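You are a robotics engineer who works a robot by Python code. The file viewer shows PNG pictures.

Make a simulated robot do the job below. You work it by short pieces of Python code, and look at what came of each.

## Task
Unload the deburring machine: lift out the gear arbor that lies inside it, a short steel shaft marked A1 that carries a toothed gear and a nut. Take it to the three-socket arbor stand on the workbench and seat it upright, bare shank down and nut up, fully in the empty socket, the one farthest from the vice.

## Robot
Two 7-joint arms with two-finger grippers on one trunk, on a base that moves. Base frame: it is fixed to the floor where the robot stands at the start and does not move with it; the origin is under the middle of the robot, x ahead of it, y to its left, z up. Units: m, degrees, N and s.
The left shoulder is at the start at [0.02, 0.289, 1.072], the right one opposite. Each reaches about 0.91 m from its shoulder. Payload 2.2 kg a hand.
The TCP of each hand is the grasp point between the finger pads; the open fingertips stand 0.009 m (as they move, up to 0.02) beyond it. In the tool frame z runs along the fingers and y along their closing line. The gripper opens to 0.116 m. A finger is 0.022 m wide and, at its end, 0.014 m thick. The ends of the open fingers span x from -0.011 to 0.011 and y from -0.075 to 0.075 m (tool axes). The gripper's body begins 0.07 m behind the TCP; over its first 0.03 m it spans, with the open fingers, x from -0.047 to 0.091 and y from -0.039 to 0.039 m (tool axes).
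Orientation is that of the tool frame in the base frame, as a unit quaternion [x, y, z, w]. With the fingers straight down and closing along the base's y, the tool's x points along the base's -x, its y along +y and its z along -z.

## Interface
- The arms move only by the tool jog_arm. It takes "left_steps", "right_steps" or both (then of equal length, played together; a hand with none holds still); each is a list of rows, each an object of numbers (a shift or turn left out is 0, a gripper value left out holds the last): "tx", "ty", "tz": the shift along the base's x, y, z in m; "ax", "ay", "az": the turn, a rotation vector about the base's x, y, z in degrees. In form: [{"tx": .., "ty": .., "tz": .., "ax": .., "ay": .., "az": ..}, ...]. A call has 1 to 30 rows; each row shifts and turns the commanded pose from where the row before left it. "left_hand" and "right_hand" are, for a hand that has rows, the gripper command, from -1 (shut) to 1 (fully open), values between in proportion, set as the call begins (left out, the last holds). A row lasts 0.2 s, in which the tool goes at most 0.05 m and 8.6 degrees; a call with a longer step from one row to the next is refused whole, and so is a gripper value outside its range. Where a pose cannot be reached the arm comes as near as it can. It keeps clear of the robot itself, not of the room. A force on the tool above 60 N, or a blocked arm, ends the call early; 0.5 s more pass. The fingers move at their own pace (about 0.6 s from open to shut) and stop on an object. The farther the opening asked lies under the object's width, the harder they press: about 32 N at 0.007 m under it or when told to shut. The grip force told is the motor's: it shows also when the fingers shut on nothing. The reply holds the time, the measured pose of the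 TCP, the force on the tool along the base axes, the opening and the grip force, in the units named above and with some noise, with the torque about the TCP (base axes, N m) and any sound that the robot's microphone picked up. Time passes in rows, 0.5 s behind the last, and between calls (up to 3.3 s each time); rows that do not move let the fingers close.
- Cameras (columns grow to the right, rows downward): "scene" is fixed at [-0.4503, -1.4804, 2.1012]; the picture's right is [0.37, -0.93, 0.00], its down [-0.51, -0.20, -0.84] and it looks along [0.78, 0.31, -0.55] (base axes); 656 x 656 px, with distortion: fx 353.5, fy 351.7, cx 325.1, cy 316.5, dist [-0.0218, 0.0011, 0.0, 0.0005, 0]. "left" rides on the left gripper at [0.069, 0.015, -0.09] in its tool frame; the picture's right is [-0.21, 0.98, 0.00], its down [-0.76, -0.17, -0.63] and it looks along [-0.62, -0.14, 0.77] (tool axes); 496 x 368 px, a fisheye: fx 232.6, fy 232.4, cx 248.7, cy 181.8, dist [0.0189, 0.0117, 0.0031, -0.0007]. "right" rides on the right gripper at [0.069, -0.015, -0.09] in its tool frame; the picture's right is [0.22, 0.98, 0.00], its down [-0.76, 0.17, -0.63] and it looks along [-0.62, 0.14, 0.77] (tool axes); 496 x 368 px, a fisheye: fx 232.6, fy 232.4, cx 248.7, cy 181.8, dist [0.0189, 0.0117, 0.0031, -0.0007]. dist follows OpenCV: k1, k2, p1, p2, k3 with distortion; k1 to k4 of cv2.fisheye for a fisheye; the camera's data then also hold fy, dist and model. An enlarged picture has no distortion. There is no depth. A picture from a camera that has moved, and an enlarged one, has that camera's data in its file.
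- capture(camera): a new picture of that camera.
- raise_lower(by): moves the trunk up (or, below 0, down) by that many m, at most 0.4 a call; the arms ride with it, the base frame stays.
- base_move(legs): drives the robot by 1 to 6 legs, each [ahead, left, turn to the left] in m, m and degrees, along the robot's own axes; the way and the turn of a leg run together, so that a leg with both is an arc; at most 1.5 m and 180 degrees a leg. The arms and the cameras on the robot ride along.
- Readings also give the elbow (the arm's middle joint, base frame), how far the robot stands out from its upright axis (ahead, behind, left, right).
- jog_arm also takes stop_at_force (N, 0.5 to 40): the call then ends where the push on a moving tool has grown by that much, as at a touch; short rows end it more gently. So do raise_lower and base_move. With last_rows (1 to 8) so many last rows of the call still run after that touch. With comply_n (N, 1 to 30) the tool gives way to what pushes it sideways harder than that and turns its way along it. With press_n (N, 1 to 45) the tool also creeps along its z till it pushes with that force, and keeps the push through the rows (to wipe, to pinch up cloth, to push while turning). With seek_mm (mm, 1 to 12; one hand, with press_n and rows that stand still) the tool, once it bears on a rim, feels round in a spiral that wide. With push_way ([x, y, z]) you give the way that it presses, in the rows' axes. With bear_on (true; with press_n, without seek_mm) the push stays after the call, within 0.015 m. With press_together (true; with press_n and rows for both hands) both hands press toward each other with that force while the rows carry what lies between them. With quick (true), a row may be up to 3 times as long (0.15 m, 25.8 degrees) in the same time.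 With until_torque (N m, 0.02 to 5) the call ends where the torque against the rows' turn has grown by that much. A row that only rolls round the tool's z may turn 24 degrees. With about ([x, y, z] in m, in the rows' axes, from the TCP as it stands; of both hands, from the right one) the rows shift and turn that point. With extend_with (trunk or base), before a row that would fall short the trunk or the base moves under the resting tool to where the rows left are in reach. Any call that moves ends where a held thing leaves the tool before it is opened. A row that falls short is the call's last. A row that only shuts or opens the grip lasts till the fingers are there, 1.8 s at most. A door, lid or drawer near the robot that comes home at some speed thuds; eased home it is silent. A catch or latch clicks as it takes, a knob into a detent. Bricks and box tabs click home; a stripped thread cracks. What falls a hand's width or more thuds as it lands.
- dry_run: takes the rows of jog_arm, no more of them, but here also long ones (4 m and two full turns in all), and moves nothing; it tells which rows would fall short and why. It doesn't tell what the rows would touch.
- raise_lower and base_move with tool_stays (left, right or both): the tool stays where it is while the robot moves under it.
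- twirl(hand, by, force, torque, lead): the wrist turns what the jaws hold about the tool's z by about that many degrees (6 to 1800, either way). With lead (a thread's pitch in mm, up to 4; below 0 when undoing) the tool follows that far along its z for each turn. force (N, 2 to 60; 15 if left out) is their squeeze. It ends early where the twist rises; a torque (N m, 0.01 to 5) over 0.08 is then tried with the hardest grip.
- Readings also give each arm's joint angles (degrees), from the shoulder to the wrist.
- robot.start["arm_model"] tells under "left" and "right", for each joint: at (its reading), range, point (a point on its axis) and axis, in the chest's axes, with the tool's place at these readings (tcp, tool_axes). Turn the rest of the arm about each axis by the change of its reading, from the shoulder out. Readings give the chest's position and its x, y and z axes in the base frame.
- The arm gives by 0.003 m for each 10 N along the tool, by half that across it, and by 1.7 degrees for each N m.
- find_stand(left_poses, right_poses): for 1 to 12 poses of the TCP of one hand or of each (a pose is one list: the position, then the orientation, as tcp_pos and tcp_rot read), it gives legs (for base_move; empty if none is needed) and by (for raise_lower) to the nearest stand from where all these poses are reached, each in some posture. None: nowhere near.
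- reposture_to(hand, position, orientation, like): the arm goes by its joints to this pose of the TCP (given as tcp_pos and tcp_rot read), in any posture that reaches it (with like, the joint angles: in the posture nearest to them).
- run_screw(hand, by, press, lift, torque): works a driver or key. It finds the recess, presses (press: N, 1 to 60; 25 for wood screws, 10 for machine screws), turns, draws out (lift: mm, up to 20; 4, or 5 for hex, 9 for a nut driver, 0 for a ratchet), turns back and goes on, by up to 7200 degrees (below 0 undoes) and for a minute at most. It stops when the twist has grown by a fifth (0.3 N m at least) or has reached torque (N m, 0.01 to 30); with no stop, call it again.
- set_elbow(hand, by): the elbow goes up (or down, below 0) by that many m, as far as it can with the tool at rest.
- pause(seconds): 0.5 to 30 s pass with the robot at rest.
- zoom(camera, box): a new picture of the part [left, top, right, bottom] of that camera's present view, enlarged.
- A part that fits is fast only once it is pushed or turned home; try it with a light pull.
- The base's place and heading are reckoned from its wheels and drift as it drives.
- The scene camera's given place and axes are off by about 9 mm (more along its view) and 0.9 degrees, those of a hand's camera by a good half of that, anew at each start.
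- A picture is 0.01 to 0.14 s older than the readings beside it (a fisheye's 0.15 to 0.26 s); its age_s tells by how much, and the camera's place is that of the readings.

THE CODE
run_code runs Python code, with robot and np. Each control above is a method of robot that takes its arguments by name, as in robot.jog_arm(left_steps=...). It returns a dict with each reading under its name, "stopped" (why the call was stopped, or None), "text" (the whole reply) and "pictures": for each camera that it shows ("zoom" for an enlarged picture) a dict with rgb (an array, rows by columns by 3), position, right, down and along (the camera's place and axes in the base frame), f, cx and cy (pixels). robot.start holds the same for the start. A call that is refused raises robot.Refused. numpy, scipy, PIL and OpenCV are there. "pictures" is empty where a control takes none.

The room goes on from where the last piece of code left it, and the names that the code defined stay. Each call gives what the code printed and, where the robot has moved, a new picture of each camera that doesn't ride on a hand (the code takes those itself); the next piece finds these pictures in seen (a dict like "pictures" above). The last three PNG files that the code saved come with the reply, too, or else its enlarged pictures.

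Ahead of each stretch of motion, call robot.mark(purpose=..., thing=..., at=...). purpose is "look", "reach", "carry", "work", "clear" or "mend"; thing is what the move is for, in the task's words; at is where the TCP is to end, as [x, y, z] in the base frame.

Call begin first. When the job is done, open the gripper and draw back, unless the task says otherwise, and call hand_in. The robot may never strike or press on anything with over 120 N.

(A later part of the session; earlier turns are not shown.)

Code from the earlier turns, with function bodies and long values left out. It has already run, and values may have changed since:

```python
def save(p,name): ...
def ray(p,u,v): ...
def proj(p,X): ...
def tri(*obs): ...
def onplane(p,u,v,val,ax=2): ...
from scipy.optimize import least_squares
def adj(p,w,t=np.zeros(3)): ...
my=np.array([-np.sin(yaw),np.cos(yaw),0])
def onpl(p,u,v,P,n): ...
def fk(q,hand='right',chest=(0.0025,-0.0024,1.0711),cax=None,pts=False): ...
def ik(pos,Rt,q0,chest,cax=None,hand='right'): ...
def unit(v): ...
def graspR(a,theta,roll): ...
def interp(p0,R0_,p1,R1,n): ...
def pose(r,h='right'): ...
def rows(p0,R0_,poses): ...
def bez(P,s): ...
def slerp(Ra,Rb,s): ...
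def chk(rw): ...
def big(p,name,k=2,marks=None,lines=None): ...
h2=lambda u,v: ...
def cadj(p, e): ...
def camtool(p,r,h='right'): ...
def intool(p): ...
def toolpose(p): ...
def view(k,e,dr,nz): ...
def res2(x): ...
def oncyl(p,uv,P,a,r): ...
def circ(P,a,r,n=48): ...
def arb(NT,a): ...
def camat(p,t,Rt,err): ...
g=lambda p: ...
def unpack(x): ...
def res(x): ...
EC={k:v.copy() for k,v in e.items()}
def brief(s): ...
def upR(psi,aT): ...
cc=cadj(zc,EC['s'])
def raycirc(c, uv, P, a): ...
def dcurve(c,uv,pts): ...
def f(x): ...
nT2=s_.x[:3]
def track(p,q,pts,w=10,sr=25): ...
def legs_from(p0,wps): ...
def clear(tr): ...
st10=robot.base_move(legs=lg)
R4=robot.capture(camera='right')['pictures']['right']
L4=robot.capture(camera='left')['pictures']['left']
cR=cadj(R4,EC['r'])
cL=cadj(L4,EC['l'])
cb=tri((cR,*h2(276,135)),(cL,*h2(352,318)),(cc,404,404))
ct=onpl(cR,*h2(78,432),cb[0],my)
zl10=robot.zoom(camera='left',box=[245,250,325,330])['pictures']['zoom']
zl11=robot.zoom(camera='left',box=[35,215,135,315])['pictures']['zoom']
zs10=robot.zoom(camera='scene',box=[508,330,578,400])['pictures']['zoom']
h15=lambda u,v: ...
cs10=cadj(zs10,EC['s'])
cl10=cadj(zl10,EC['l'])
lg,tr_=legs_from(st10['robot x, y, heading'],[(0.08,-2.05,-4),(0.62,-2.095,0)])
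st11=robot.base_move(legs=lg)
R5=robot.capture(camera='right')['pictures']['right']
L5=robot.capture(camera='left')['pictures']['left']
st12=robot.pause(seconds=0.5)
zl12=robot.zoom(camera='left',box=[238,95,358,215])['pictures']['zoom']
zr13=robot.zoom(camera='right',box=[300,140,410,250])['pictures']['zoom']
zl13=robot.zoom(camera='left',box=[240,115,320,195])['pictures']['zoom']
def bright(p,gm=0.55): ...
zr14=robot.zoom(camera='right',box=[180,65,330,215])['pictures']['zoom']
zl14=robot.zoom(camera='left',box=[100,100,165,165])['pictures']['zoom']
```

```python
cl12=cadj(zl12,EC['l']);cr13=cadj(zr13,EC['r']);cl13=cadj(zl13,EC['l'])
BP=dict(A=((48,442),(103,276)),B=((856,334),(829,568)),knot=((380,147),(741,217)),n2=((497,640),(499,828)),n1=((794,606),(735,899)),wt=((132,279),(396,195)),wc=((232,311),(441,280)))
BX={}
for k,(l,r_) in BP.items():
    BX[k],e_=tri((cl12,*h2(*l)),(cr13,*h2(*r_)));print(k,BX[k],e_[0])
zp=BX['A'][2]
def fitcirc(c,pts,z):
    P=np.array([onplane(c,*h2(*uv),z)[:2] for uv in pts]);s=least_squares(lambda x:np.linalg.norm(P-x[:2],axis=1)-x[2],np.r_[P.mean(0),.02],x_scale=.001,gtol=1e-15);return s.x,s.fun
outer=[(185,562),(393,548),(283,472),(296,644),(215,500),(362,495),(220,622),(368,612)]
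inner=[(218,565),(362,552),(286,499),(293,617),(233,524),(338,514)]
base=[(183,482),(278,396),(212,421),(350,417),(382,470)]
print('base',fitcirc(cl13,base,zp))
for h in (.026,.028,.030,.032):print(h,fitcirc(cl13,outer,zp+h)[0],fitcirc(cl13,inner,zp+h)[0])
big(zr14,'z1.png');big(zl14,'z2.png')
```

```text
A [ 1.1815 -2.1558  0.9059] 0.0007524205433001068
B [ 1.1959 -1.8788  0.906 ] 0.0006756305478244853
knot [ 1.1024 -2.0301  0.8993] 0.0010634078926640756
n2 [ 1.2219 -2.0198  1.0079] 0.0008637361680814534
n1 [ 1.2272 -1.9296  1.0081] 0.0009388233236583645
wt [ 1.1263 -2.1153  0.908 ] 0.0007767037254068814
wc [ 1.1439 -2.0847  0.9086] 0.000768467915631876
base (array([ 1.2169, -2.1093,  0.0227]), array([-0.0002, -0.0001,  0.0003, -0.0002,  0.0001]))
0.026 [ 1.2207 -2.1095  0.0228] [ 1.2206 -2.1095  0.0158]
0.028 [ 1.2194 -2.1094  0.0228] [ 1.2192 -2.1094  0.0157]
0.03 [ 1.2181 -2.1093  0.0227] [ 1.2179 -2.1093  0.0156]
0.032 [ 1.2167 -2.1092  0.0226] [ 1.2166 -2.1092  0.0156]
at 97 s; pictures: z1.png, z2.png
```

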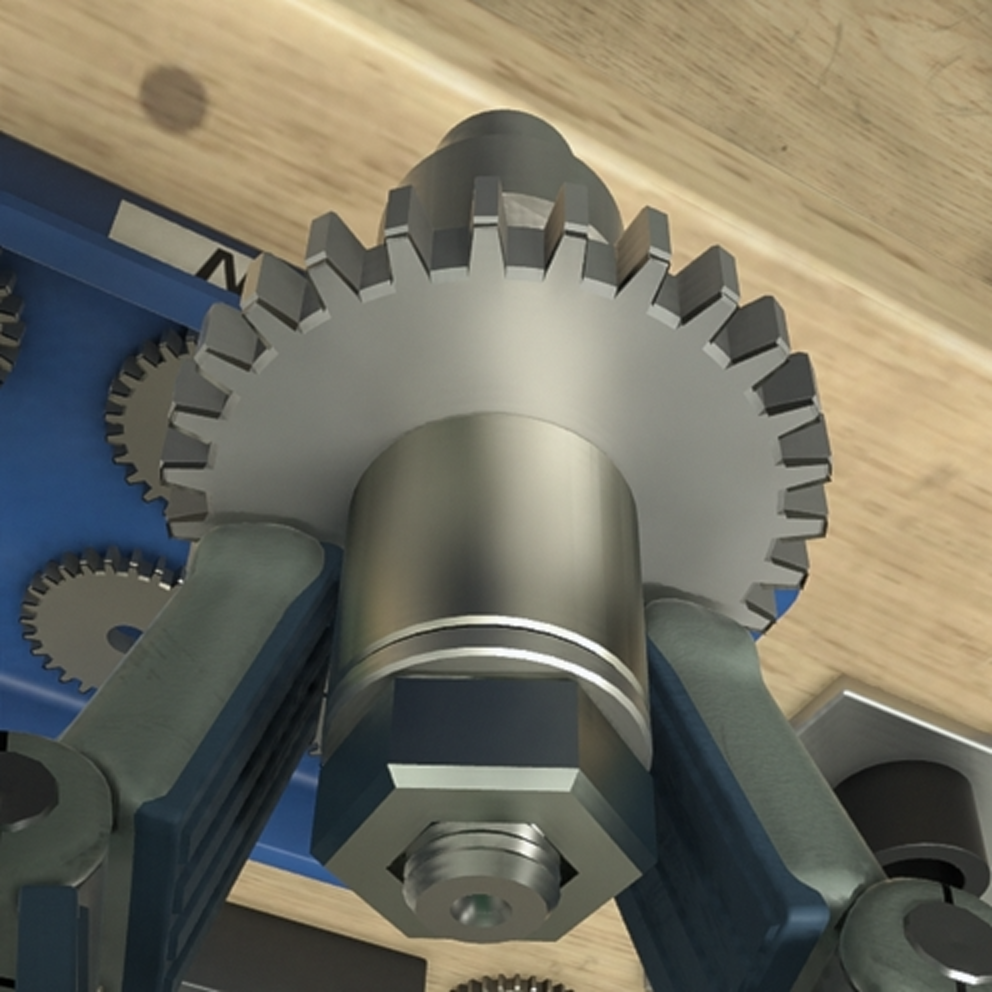

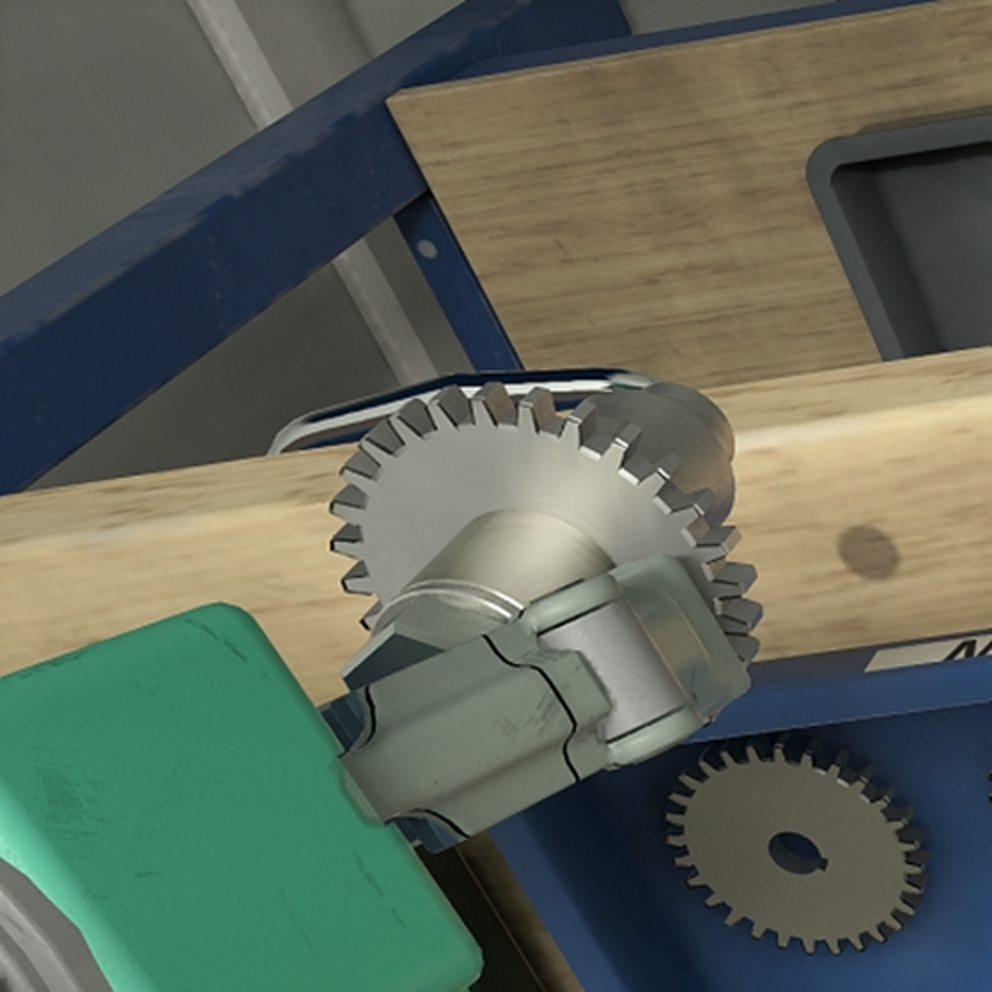

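```python
c14=cadj(intool(zr14),EC['r']);cl14=cadj(zl14,EC['l'])
T12,R12=toolpose(zr14);print(T12,st12['right_tcp_pos'])
teeth=[(168,529),(162,467),(174,404),(202,346),(248,296),(316,258),(396,231),(486,219),(575,227),(658,252),(730,290),(782,341),(817,400),(830,464),(826,527),(806,580),(771,627)]
tl=[(362,622),(343,583),(332,544),(331,506),(340,472),(361,442),(391,418),(433,403),(479,398),(525,403),(571,418),(619,440),(661,472),(697,509)]
def f(x):
    P=x[:3];d=unit([x[3],x[4],-1]);rg,ph,dph,sg,ss_,sb,se,rs=x[5:13];t=T12+x[13:16];o=[]
    u=unit(np.cross(d,[0,1,0]));v=np.cross(u,d)
    o+=list((proj(c14,P)[0]-h2(480,911))/1.)
    for i,uv in enumerate(teeth):
        an=ph+(i-7)*dph;o+=list((proj(c14,P-d*(sg+.0006)+rg*(np.cos(an)*u+np.sin(an)*v))[0]-h2(*uv))/1.)
    for s,r_,pts in ((sg,rs,[(495,412),(420,427),(570,430),(365,470),(625,478)]),(ss_,rs-.0003,[(490,625),(400,642),(580,646)]),(sb,.014,[(505,135),(420,167),(600,177)]),(se,.009,[(507,109),(460,126),(555,128)])):
        C_=circ(P-d*s,d,r_,120);o+=[dcurve(c14,np.array(h2(*uv)),C_) for uv in pts]
    Pw=t+R12@P;dw=R12@d
    o+=[(raycirc(cl14,h2(*uv),Pw-dw*(sg+.0006),dw)-rg)/.0003 for uv in tl]
    for s,r_,pts in ((sg,rs,[(520,509),(570,520)]),(ss_,rs-.0003,[(445,585),(490,591)]),(se,.009,[(700,391),(727,418)])):
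        C_=circ(Pw-dw*s,dw,r_,120);o+=[dcurve(cl14,np.array(h2(*uv)),C_)/1.5 for uv in pts]
    return np.r_[o,(rg-.031)/.0002,(sg-.0415)/.001,(ss_-.0172)/.001,(sb-.0858)/.001,(se-.101)/.001,(rs-.013)/.0003,x[13:16]/.002]
s_=least_squares(f,np.r_[nT2,-.25,0,.031,-.15,.21,.0415,.0172,.0858,.101,.013,0,0,0],x_scale=.001);print(s_.x,np.round(s_.fun,1))
nT3=s_.x[:3];aT3=unit([s_.x[3],s_.x[4],-1]);print(nT3,aT3,np.degrees(np.arccos(-aT3[2])),'teeth',2*np.pi/s_.x[7],'world axis',R12@aT3,'left offset',s_.x[13:16])
DIM=s_.x[5:13].copy()
PROF=[(0,.004),(DIM[4],.013),(DIM[3],.013),(DIM[3]+.0006,.031),(DIM[5],.014),(DIM[6],.009)]
big(c14,'z1.png',lines=arb(nT3,aT3))
```

```text
[ 1.0309 -2.3344  1.102 ] [1.0309, -2.3341, 1.1022]
[ 0.0037  0.0004 -0.0188 -0.2494  0.0079  0.0308 -0.2459  0.2241  0.0418
  0.017   0.0866  0.1018  0.0133 -0.0019  0.0007  0.0008] [-0.3 -0.3  0.1 -2.4 -0.4  0.2 -1.3  2.3 -0.7  2.5  0.5  1.3 -0.2 -0.9
  0.2 -1.5 -0.1 -0.9  0.6 -0.8  1.  -0.2  0.4  1.4  1.   2.1  0.2  1.9
  0.5  0.1  0.1 -2.2 -0.2 -1.9  0.5 -1.9  0.   0.3  0.2  0.2  0.4  0.2
  1.   0.3  0.5  0.8  0.7  0.9  0.4  0.4  1.4  0.6  0.5  0.2  0.  -0.7
 -0.6 -0.8 -0.3  0.2 -0.1  1.1  0.5  0.4  0.1  1.5  0.3  1.5  0.1  1.
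 -0.8  0.3 -0.2  0.8  0.8  1.  -0.9  0.3  0.4]
[ 0.0037  0.0004 -0.0188] [-0.242   0.0077 -0.9702] 14.011940403750868 teeth 28.0400012804927 world axis [-0.0078  0.0088  0.9999] left offset [-0.0019  0.0007  0.0008]
at 97 s; pictures: z1.png
```

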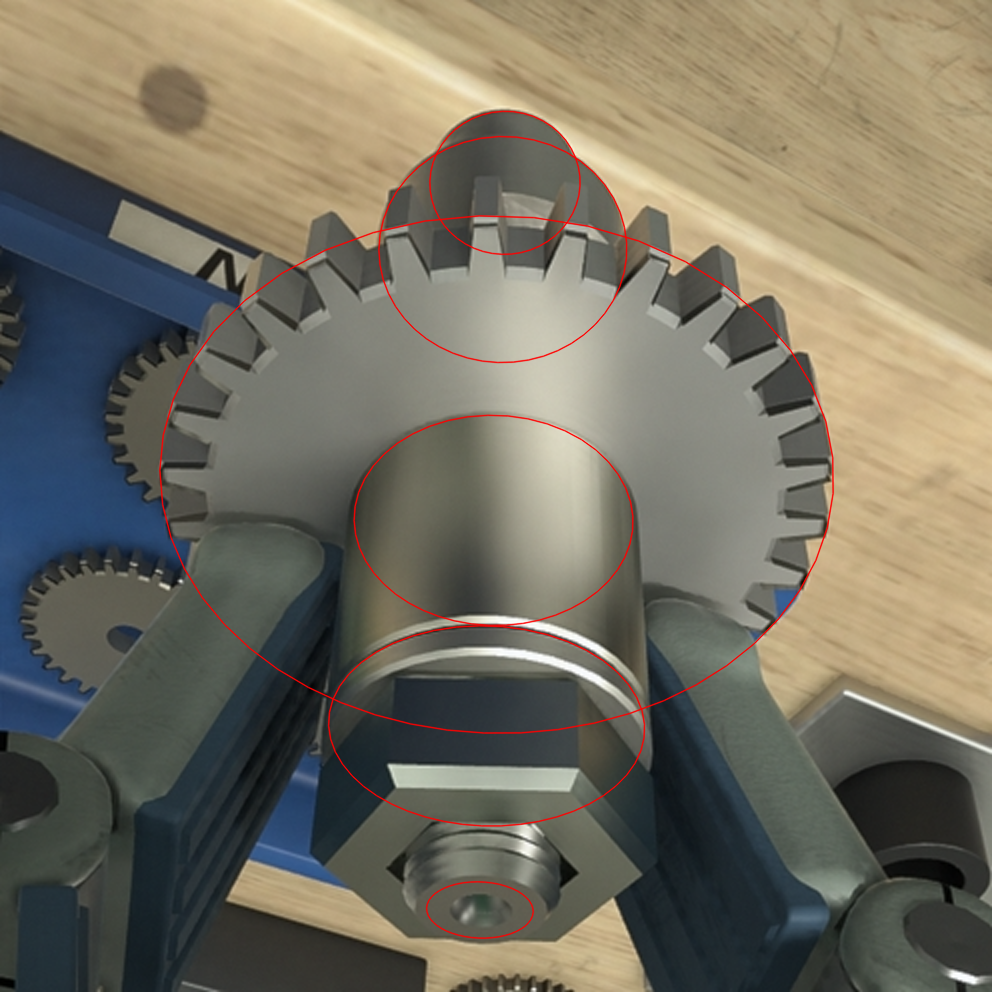

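```python
SK=np.array([1.2168,-2.1093,0.938])
Rp=upR(15,aT3);eT=nT3-aT3*DIM[6]
Pseat=np.array([SK[0],SK[1],zp])-Rp@eT
Ph=SK+[0,0,0.02]-Rp@eT;print(Ph,Pseat)
n=14;ss=np.arange(1,n+1)/n;ss=0.35*ss+0.65*(3*ss**2-2*ss**3)
path=[(bez([T12,Ph+[-0.02,-0.025,0.06],Ph],s),slerp(R12,Rp,s)) for s in ss]
rw=rows(T12,R12,path);print(chk(rw))
d=robot.dry_run(right_steps=rw+[dict(tz=-0.05)])['text'];print(d)
if d.startswith('every row'):
    robot.mark(purpose='carry',thing='gear arbor A1',at=[float(x) for x in Pseat])
    st13=robot.jog_arm(right_steps=rw);brief(st13)
    st14=robot.pause(seconds=0.5);brief(st14)
    zr15=robot.zoom(camera='right',box=[195,20,325,150])['pictures']['zoom']
    zr16=robot.zoom(camera='right',box=[170,0,420,250])['pictures']['zoom']
    zr17=robot.zoom(camera='right',box=[180,65,330,215])['pictures']['zoom']
    zl15=robot.zoom(camera='left',box=[228,120,308,200])['pictures']['zoom']
    T15,R15=toolpose(zr15);print(T15)
    Z=np.array([0,0,1.])
    sock=lambda S:[circ(S,Z,.0156),circ(S,Z,.0226),circ(S-[0,0,.032],Z,.0226)]
    ln=sock(SK)+arb(T15+R15@nT3,R15@aT3)[3:]
    big(bright(zr15),'z1.png');big(bright(cadj(zr16,EC['r'])),'z2.png',lines=ln);big(bright(cadj(zl15,EC['l'])),'z3.png',lines=ln)
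```

```text
[ 1.2248 -2.1077  1.0424] [ 1.2248 -2.1077  0.9904]
(np.float64(0.034811433335734665), np.float64(0.1822503918516805))
every row is in reach
{'t': 100.0, 'stopped': None, 'right_tcp_pos': [1.2244, -2.1062, 1.042], 'right_tcp_rot': [-0.116, 0.986, 0.017, 0.12], 'right_ft_force': [0.0, -0.8, -4.9], 'right_torque': [0.02, -0.04, 0.0], 'right_grip_width': 0.0251, 'right_gripper_force': 31.8, 'right_joint angles': [127.1, 2.3, 57.8, 68.7, -53.4, -69.8, 41.2], 'right_elbow': [0.9482, -2.3722, 1.2801]}
{'t': 100.5, 'stopped': None, 'right_tcp_pos': [1.2241, -2.1063, 1.0422], 'right_tcp_rot': [-0.116, 0.986, 0.017, 0.12], 'right_ft_force': [-0.2, 0.6, -4.9], 'right_torque': [0.0, -0.05, 0.01], 'right_grip_width': 0.0251, 'right_gripper_force': 32.1, 'right_joint angles': [127.1, 2.4, 57.8, 68.8, -53.4, -69.8, 41.2], 'right_elbow': [0.9482, -2.3722, 1.2801]}
[ 1.2225 -2.1057  1.0433]
at 100 s; pictures: scene, z1.png, z2.png, z3.png
```

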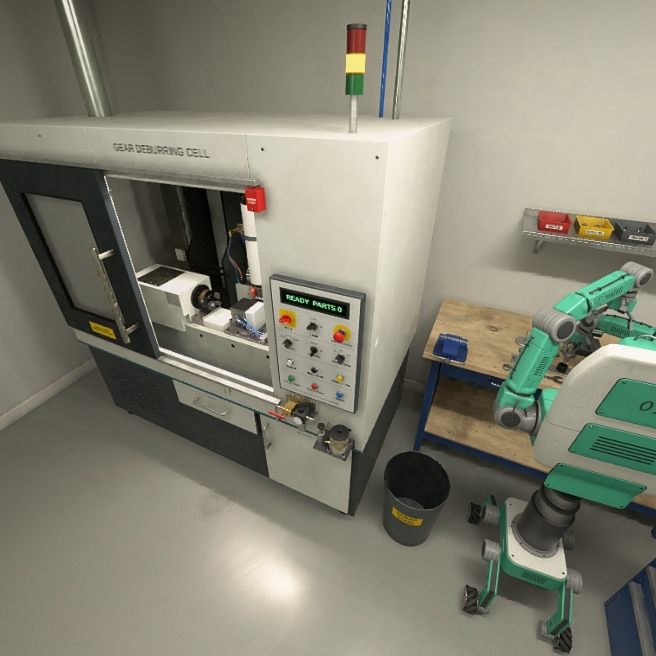

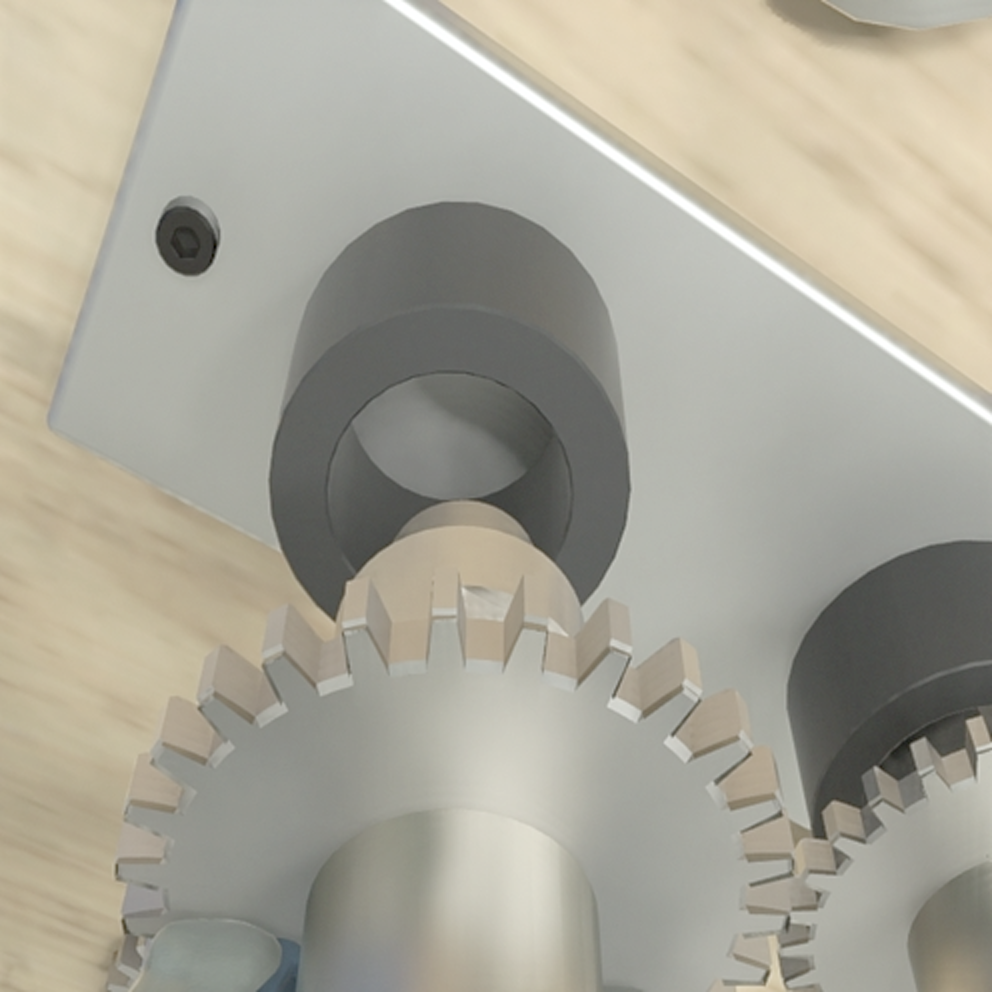

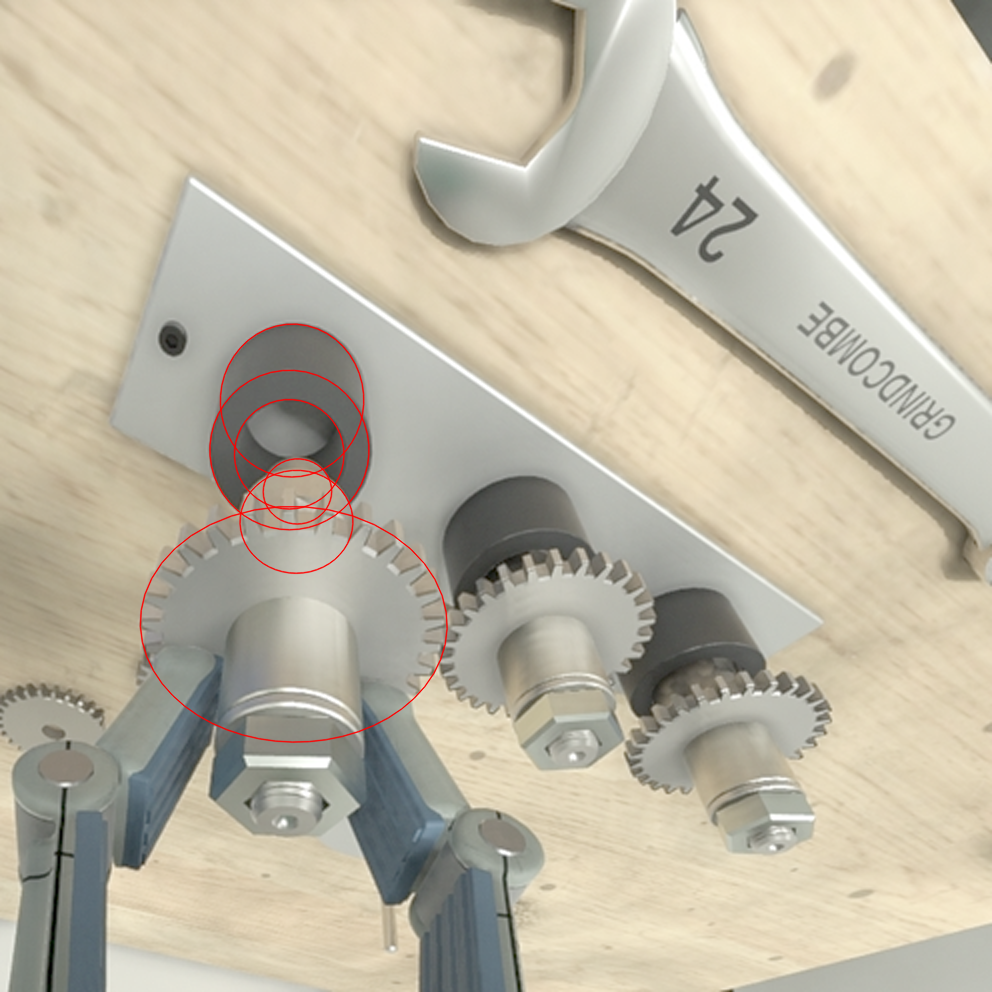

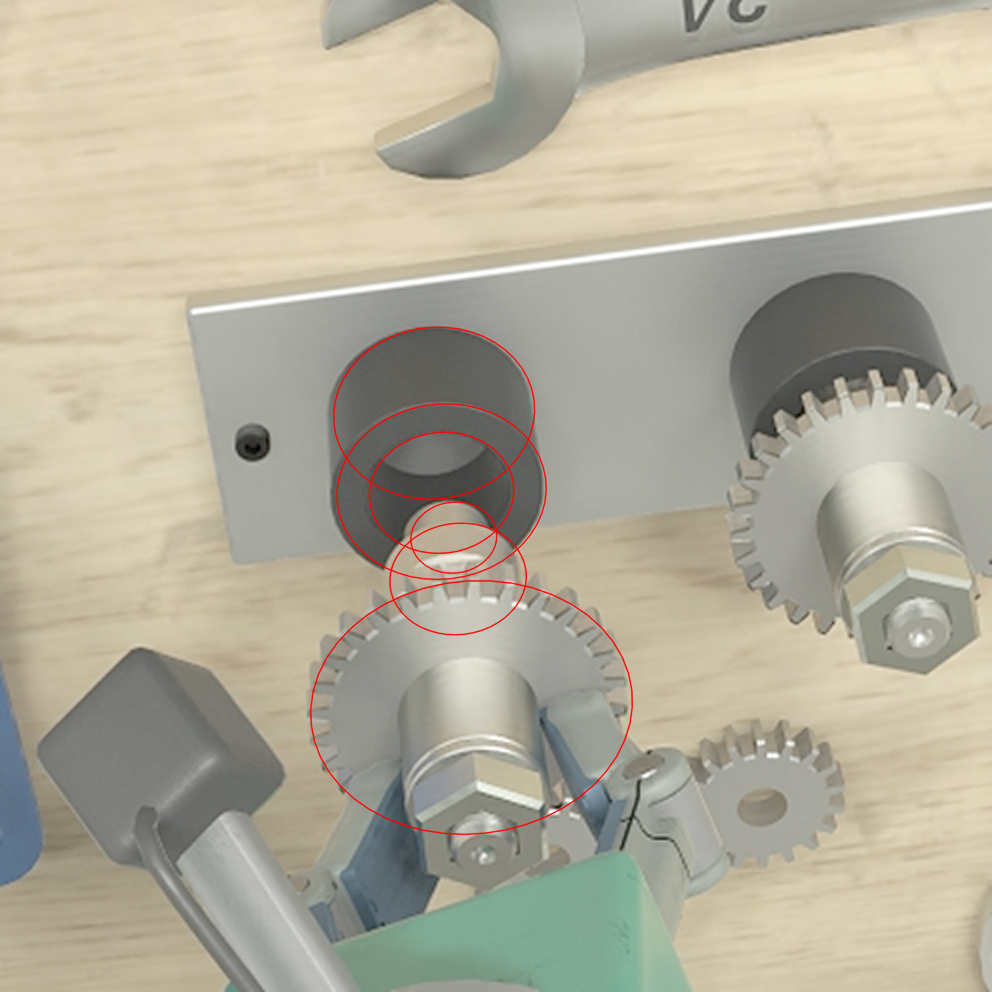

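```python
c15=cadj(zr15,EC['r']);c16=cadj(zr16,EC['r'])
for k,uv in dict(A=(190,180),B=(822,623),knot=(833,77),n2=(575,756),n1=(772,845),wc=(527,168)).items():print(k,tri((c16,*h2(*uv)),(cr13,*h2(*BP[k][1]))),BX[k])
inn=[(450,371),(328,485),(573,490),(365,405),(535,407),(340,543),(560,550)]
out_=[(270,485),(630,490),(450,306),(290,570),(610,572),(320,605)]
bs=[(455,202),(375,226),(545,230),(325,272),(595,282)]
for nm,pts,z in (('in',inn,.938),('out',out_,.9375),('base',bs,.906)):print(nm,fitcirc(c15,pts,z))
B_=T15+R15@(nT3-aT3*DIM[5]);print('shoulder',B_,'axis',R15@aT3)
print(track(zr14,zr17,[(480,911),(486,225),(170,467),(822,466),(392,775),(575,778)],sr=6))
```

```text
A (array([ 1.1807, -2.1563,  0.9071]), [0.0008007449793221192, 0.0008007449793223106]) [ 1.1815 -2.1558  0.9059]
B (array([ 1.1947, -1.8812,  0.9083]), [0.0008541003653160794, 0.0008541003653163192]) [ 1.1959 -1.8788  0.906 ]
knot (array([ 1.1023, -2.0309,  0.9011]), [0.0008732509145140329, 0.0008732509145143743]) [ 1.1024 -2.0301  0.8993]
n2 (array([ 1.2231, -2.0181,  1.0079]), [0.0008074719996485088, 0.0008074719996487211]) [ 1.2219 -2.0198  1.0079]
n1 (array([ 1.225 , -1.9339,  1.0106]), [0.000521090789764996, 0.0005210907897647346]) [ 1.2272 -1.9296  1.0081]
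wc (array([ 1.1434, -2.0844,  0.9096]), [0.0012411960203159349, 0.0012411960203159576]) [ 1.1439 -2.0847  0.9086]
in (array([ 1.2167, -2.1086,  0.0157]), array([ 0.    ,  0.0001,  0.    ,  0.0001, -0.0002, -0.0002,  0.0001]))
out (array([ 1.2171, -2.1084,  0.0231]), array([ 0.0001, -0.0001, -0.0001,  0.0003,  0.0002, -0.0004]))
base (array([ 1.2173, -2.1084,  0.0235]), array([ 0.0001, -0.    , -0.    ,  0.    ,  0.    ]))
shoulder [ 1.2144 -2.1074  0.9741] axis [0.001  0.0007 1.    ]
[(2.0, 0.0, 0.89), (1.5, 0.0, 0.33), (0.5, 0.0, 0.31), (0.0, 0.0, 0.72), (0.5, -0.5, 0.98), (0.0, -0.5, 0.98)]
at 100 s; pictures: none, as the robot has not moved
```

```python
rw=[dict(tx=0.0010,ty=-0.0007,tz=-0.0045)]*2+[dict(tz=-0.005)]*4+[dict(tz=-0.003)]*6+[dict(tz=-0.0015)]*7
robot.mark(purpose='carry',thing='gear arbor A1',at=[float(x) for x in Pseat])
st15=robot.jog_arm(right_steps=rw,stop_at_force=7);brief(st15)
st16=robot.pause(seconds=0.5);brief(st16);print(st16.get('right_mean force'))
zr18=robot.zoom(camera='right',box=[170,0,420,250])['pictures']['zoom']
zr19=robot.zoom(camera='right',box=[180,65,330,215])['pictures']['zoom']
zl16=robot.zoom(camera='left',box=[228,120,308,200])['pictures']['zoom']
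print(track(zr14,zr19,[(480,911),(486,225),(170,467),(822,466),(392,775),(575,778)],sr=12))
ln=arb(np.array([SK[0],SK[1],1.008]),Z)[:4]
big(bright(cadj(zr18,EC['r'])),'z2.png',lines=ln);big(bright(cadj(zl16,EC['l'])),'z3.png',lines=ln)
```

```text
{'t': 104.5, 'stopped': "stopped in row 18 (right hand): the force on the tool changed by as much as was asked; the commanded pose now lies on the row's line, as far along as the tool got", 'right_tcp_pos': [1.227, -2.1072, 0.992], 'right_tcp_rot': [-0.116, 0.986, 0.017, 0.12], 'right_ft_force': [-0.6, -0.4, -2.7], 'right_torque': [0.02, 0.03, 0.02], 'right_grip_width': 0.0251, 'right_gripper_force': 31.7, 'right_joint angles': [124.0, 2.5, 55.5, 72.0, -55.9, -64.5, 43.5], 'right_elbow': [0.9597, -2.3696, 1.2635]}
{'t': 105.0, 'stopped': None, 'right_tcp_pos': [1.2274, -2.1071, 0.9932], 'right_tcp_rot': [-0.116, 0.986, 0.017, 0.121], 'right_ft_force': [0.3, 1.0, -3.9], 'right_torque': [0.05, -0.03, 0.01], 'right_grip_width': 0.0251, 'right_gripper_force': 32.3, 'right_joint angles': [124.2, 2.7, 55.5, 72.4, -55.9, -64.3, 43.6], 'right_elbow': [0.9561, -2.3735, 1.2604]}
[-0.16, 0.01, -3.73]
[(2.5, -2.5, 0.89), (0.0, -24.0, 0.6), (-3.0, 20.0, 0.59), (0.0, -1.0, 0.79), (0.5, -4.5, 0.86), (0.5, -4.0, 0.92)]
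at 105 s; pictures: scene, z2.png, z3.png
```

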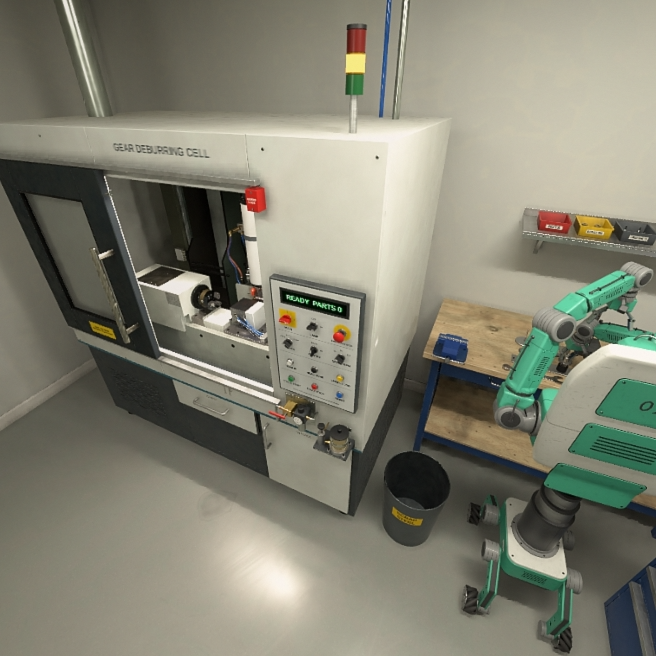

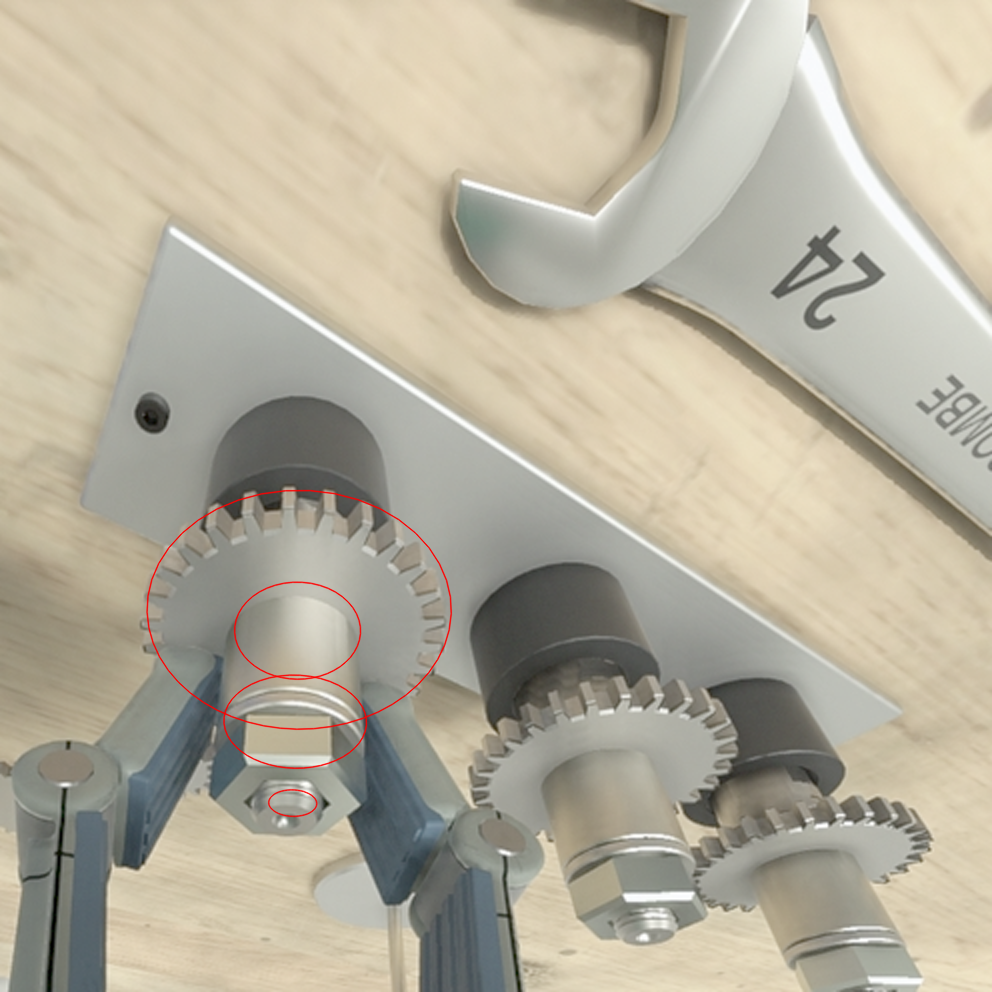

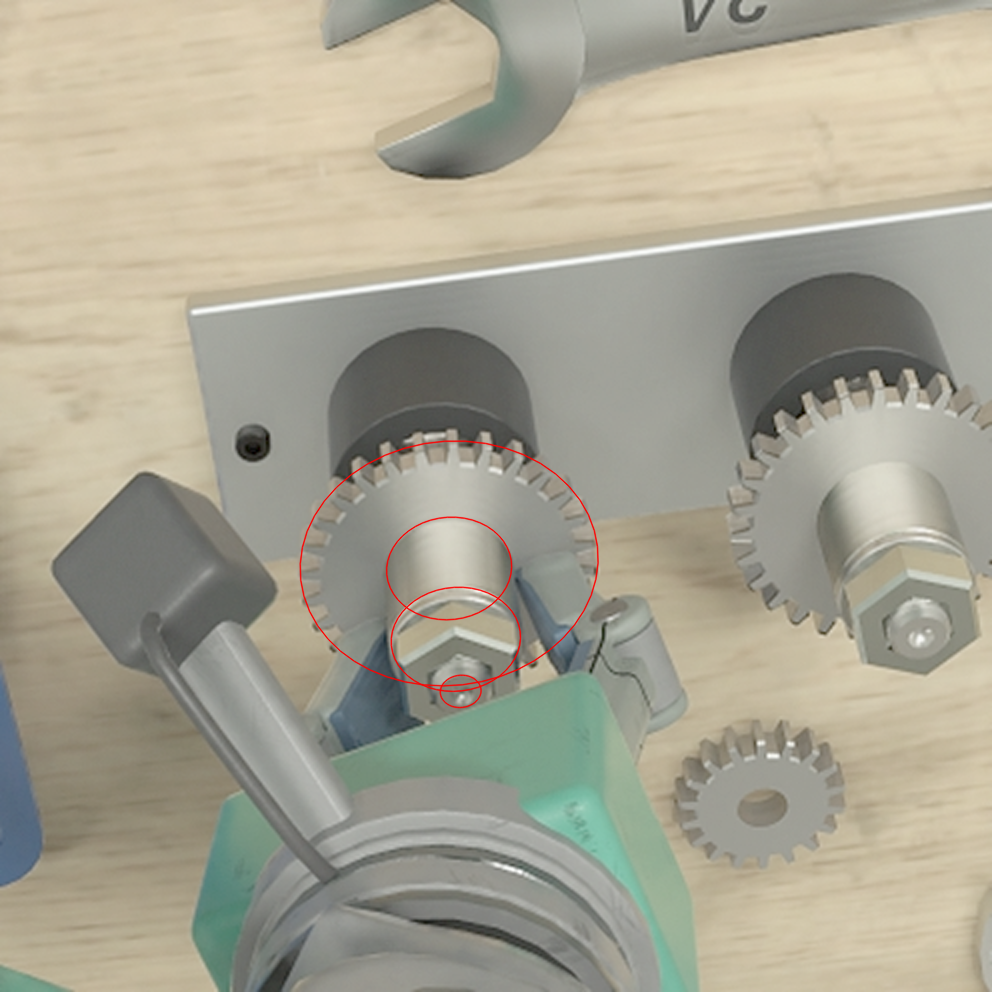

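```python
T16,R16=pose(st16)
Pe=T16+np.array([-0.10,-0.06,0.13])
robot.mark(purpose='clear',thing='gear arbor A1',at=[float(x) for x in Pe])
st17=robot.jog_arm(right_steps=[{}],right_hand=0.05);brief(st17)
if st17['right_grip_width']>0.05:
    n=8;ss=np.arange(1,n+1)/n;ss=0.5*ss+0.5*(3*ss**2-2*ss**3)
    rw=rows(T16,R16,[(bez([T16,T16+[-0.012,-0.004,0.10],Pe],s),R16) for s in ss])
    st18=robot.jog_arm(right_steps=rw);brief(st18)
    st19=robot.pause(seconds=0.5)
    R6=robot.capture(camera='right')['pictures']['right'];big(R6,'z1.png')
    zl17=robot.zoom(camera='left',box=[238,95,358,215])['pictures']['zoom'];big(zl17,'z2.png')
    zs17=robot.zoom(camera='scene',box=[525,325,595,395])['pictures']['zoom'];save(zs17,'z3.png')
```

```text
{'t': 105.8, 'stopped': None, 'right_tcp_pos': [1.2275, -2.1068, 0.9929], 'right_tcp_rot': [-0.115, 0.986, 0.018, 0.12], 'right_ft_force': [0.3, -0.2, -0.2], 'right_torque': [0.02, 0.0, -0.01], 'right_grip_width': 0.0591, 'right_gripper_force': 0.0, 'right_joint angles': [124.0, 2.6, 55.4, 72.2, -55.8, -64.3, 43.5], 'right_elbow': [0.9588, -2.3708, 1.261]}
{'t': 108.4, 'stopped': None, 'right_tcp_pos': [1.1259, -2.1678, 1.1223], 'right_tcp_rot': [-0.115, 0.986, 0.018, 0.12], 'right_ft_force': [-0.1, -0.7, 0.2], 'right_torque': [0.0, 0.03, 0.01], 'right_grip_width': 0.0591, 'right_gripper_force': 0.1, 'right_joint angles': [142.1, 15.8, 60.2, 90.5, -50.2, -72.7, 47.1], 'right_elbow': [0.8802, -2.4542, 1.3453]}
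at 109 s; pictures: scene, z1.png, z2.png, z3.png
```

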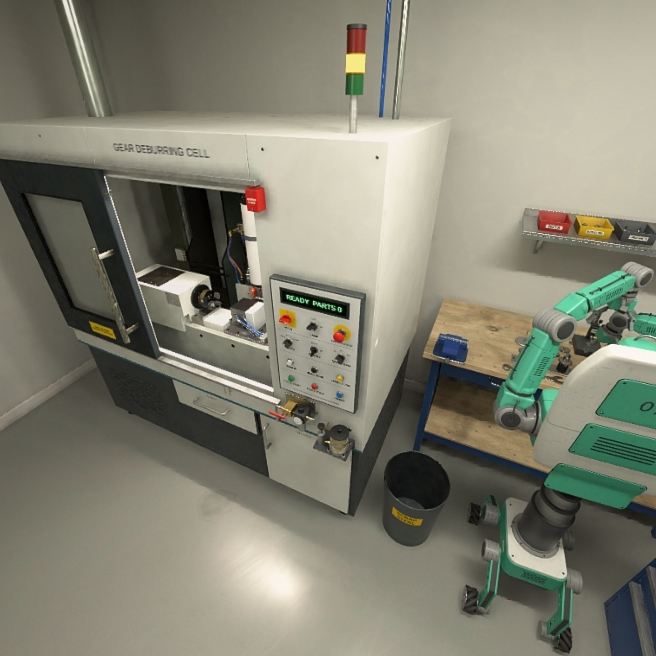

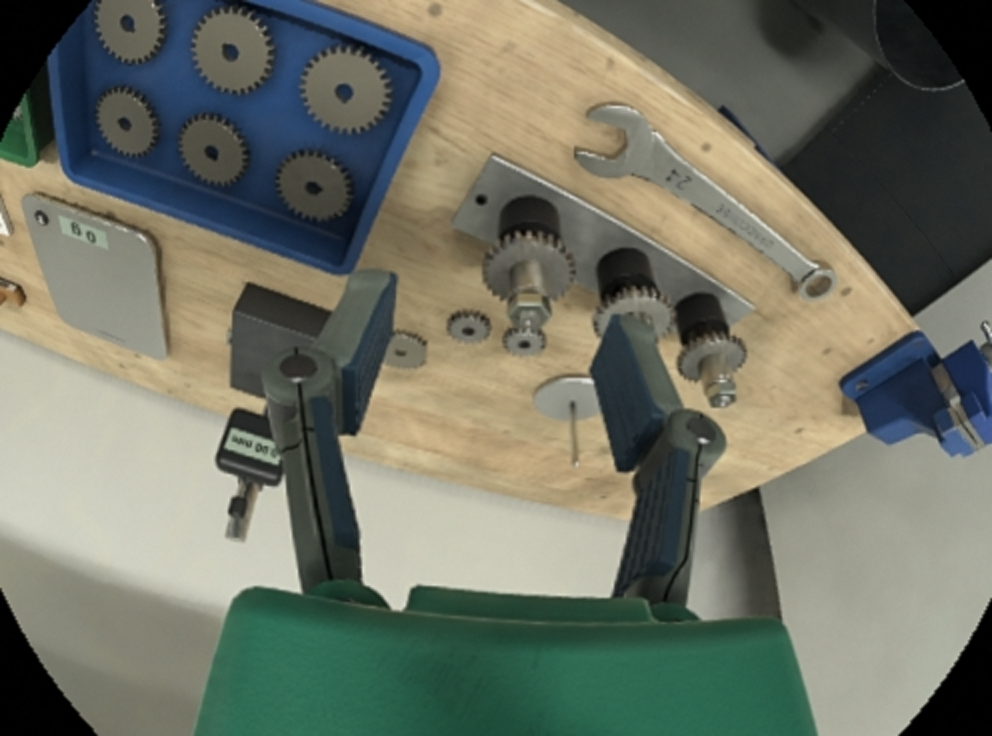

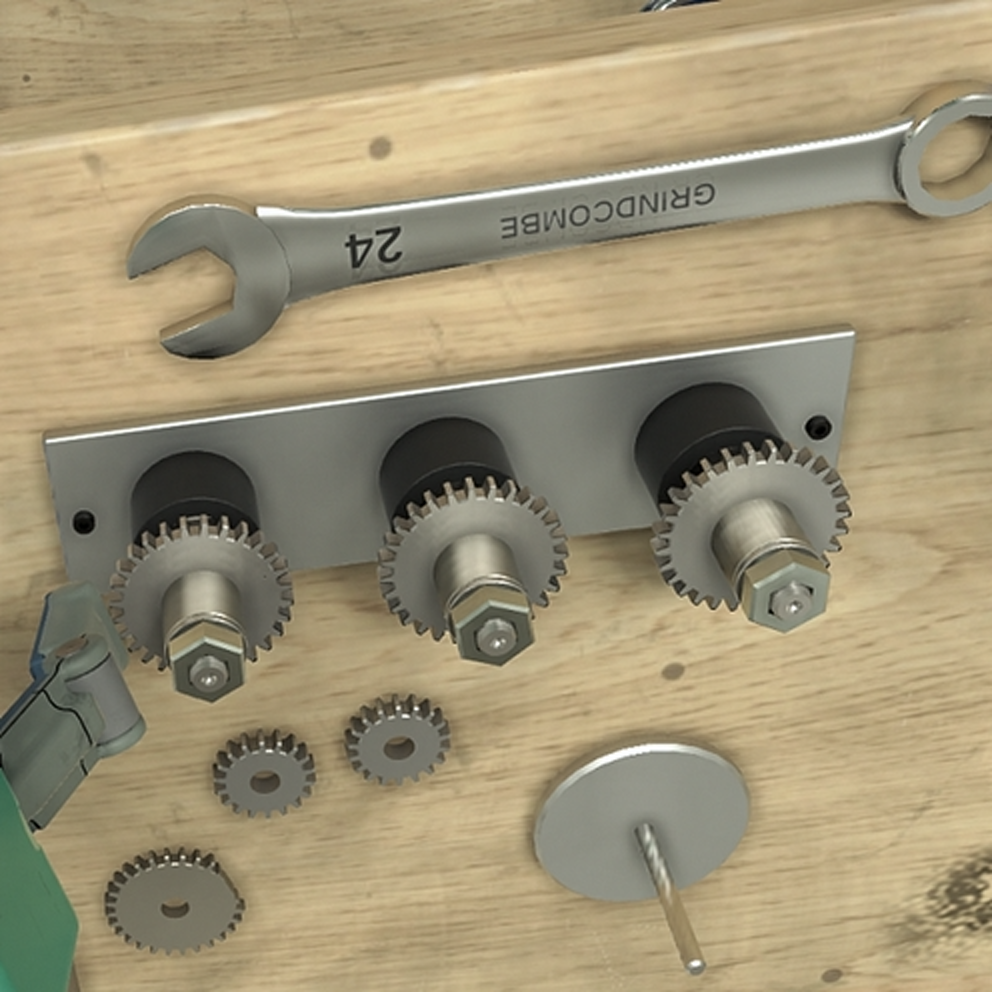

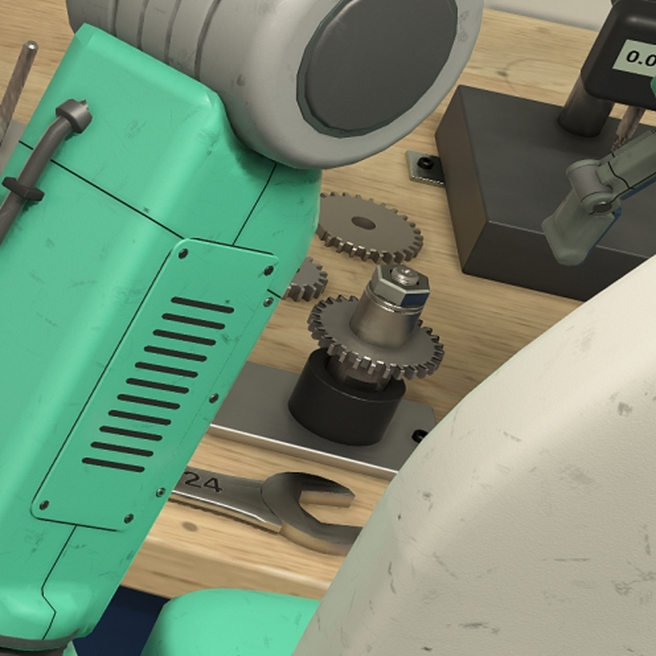

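```python
cl17=cadj(zl17,EC['l']);cs17=cadj(zs17,EC['s'])
for nm,P in (('left',[onplane(cl17,*h2(*uv),1.008) for uv in ((794,606),(497,640),(208,678))]),('scene',[onplane(cs10,*h15(277,208),1.008),onplane(cs10,*h15(556,274),1.008),onplane(cs17,405,274,1.008)])):
    print(nm,'offset from the row of nut tips, mm',(P[2]-(2*P[1]-P[0]))*1000)
cR6=cadj(R6,EC['r'])
print(tri((cl17,*h2(208,678)),(cR6,*h2(530,319))),tri((cl17,*h2(794,606)),(cR6,*h2(722,403))))
```

```text
left offset from the row of nut tips, mm [ 1.9289 -0.5779  0.    ]
scene offset from the row of nut tips, mm [-0.2281 -0.3046  0.    ]
(array([ 1.2174, -2.1102,  1.0095]), [0.00020855397550413856, 0.00020855397550402795]) (array([ 1.2289, -1.9293,  1.0079]), [0.0007615683494984644, 0.0007615683494981512])
at 109 s; pictures: none, as the robot has not moved
```

Request:
hand_in()

```text
Handed in.
```

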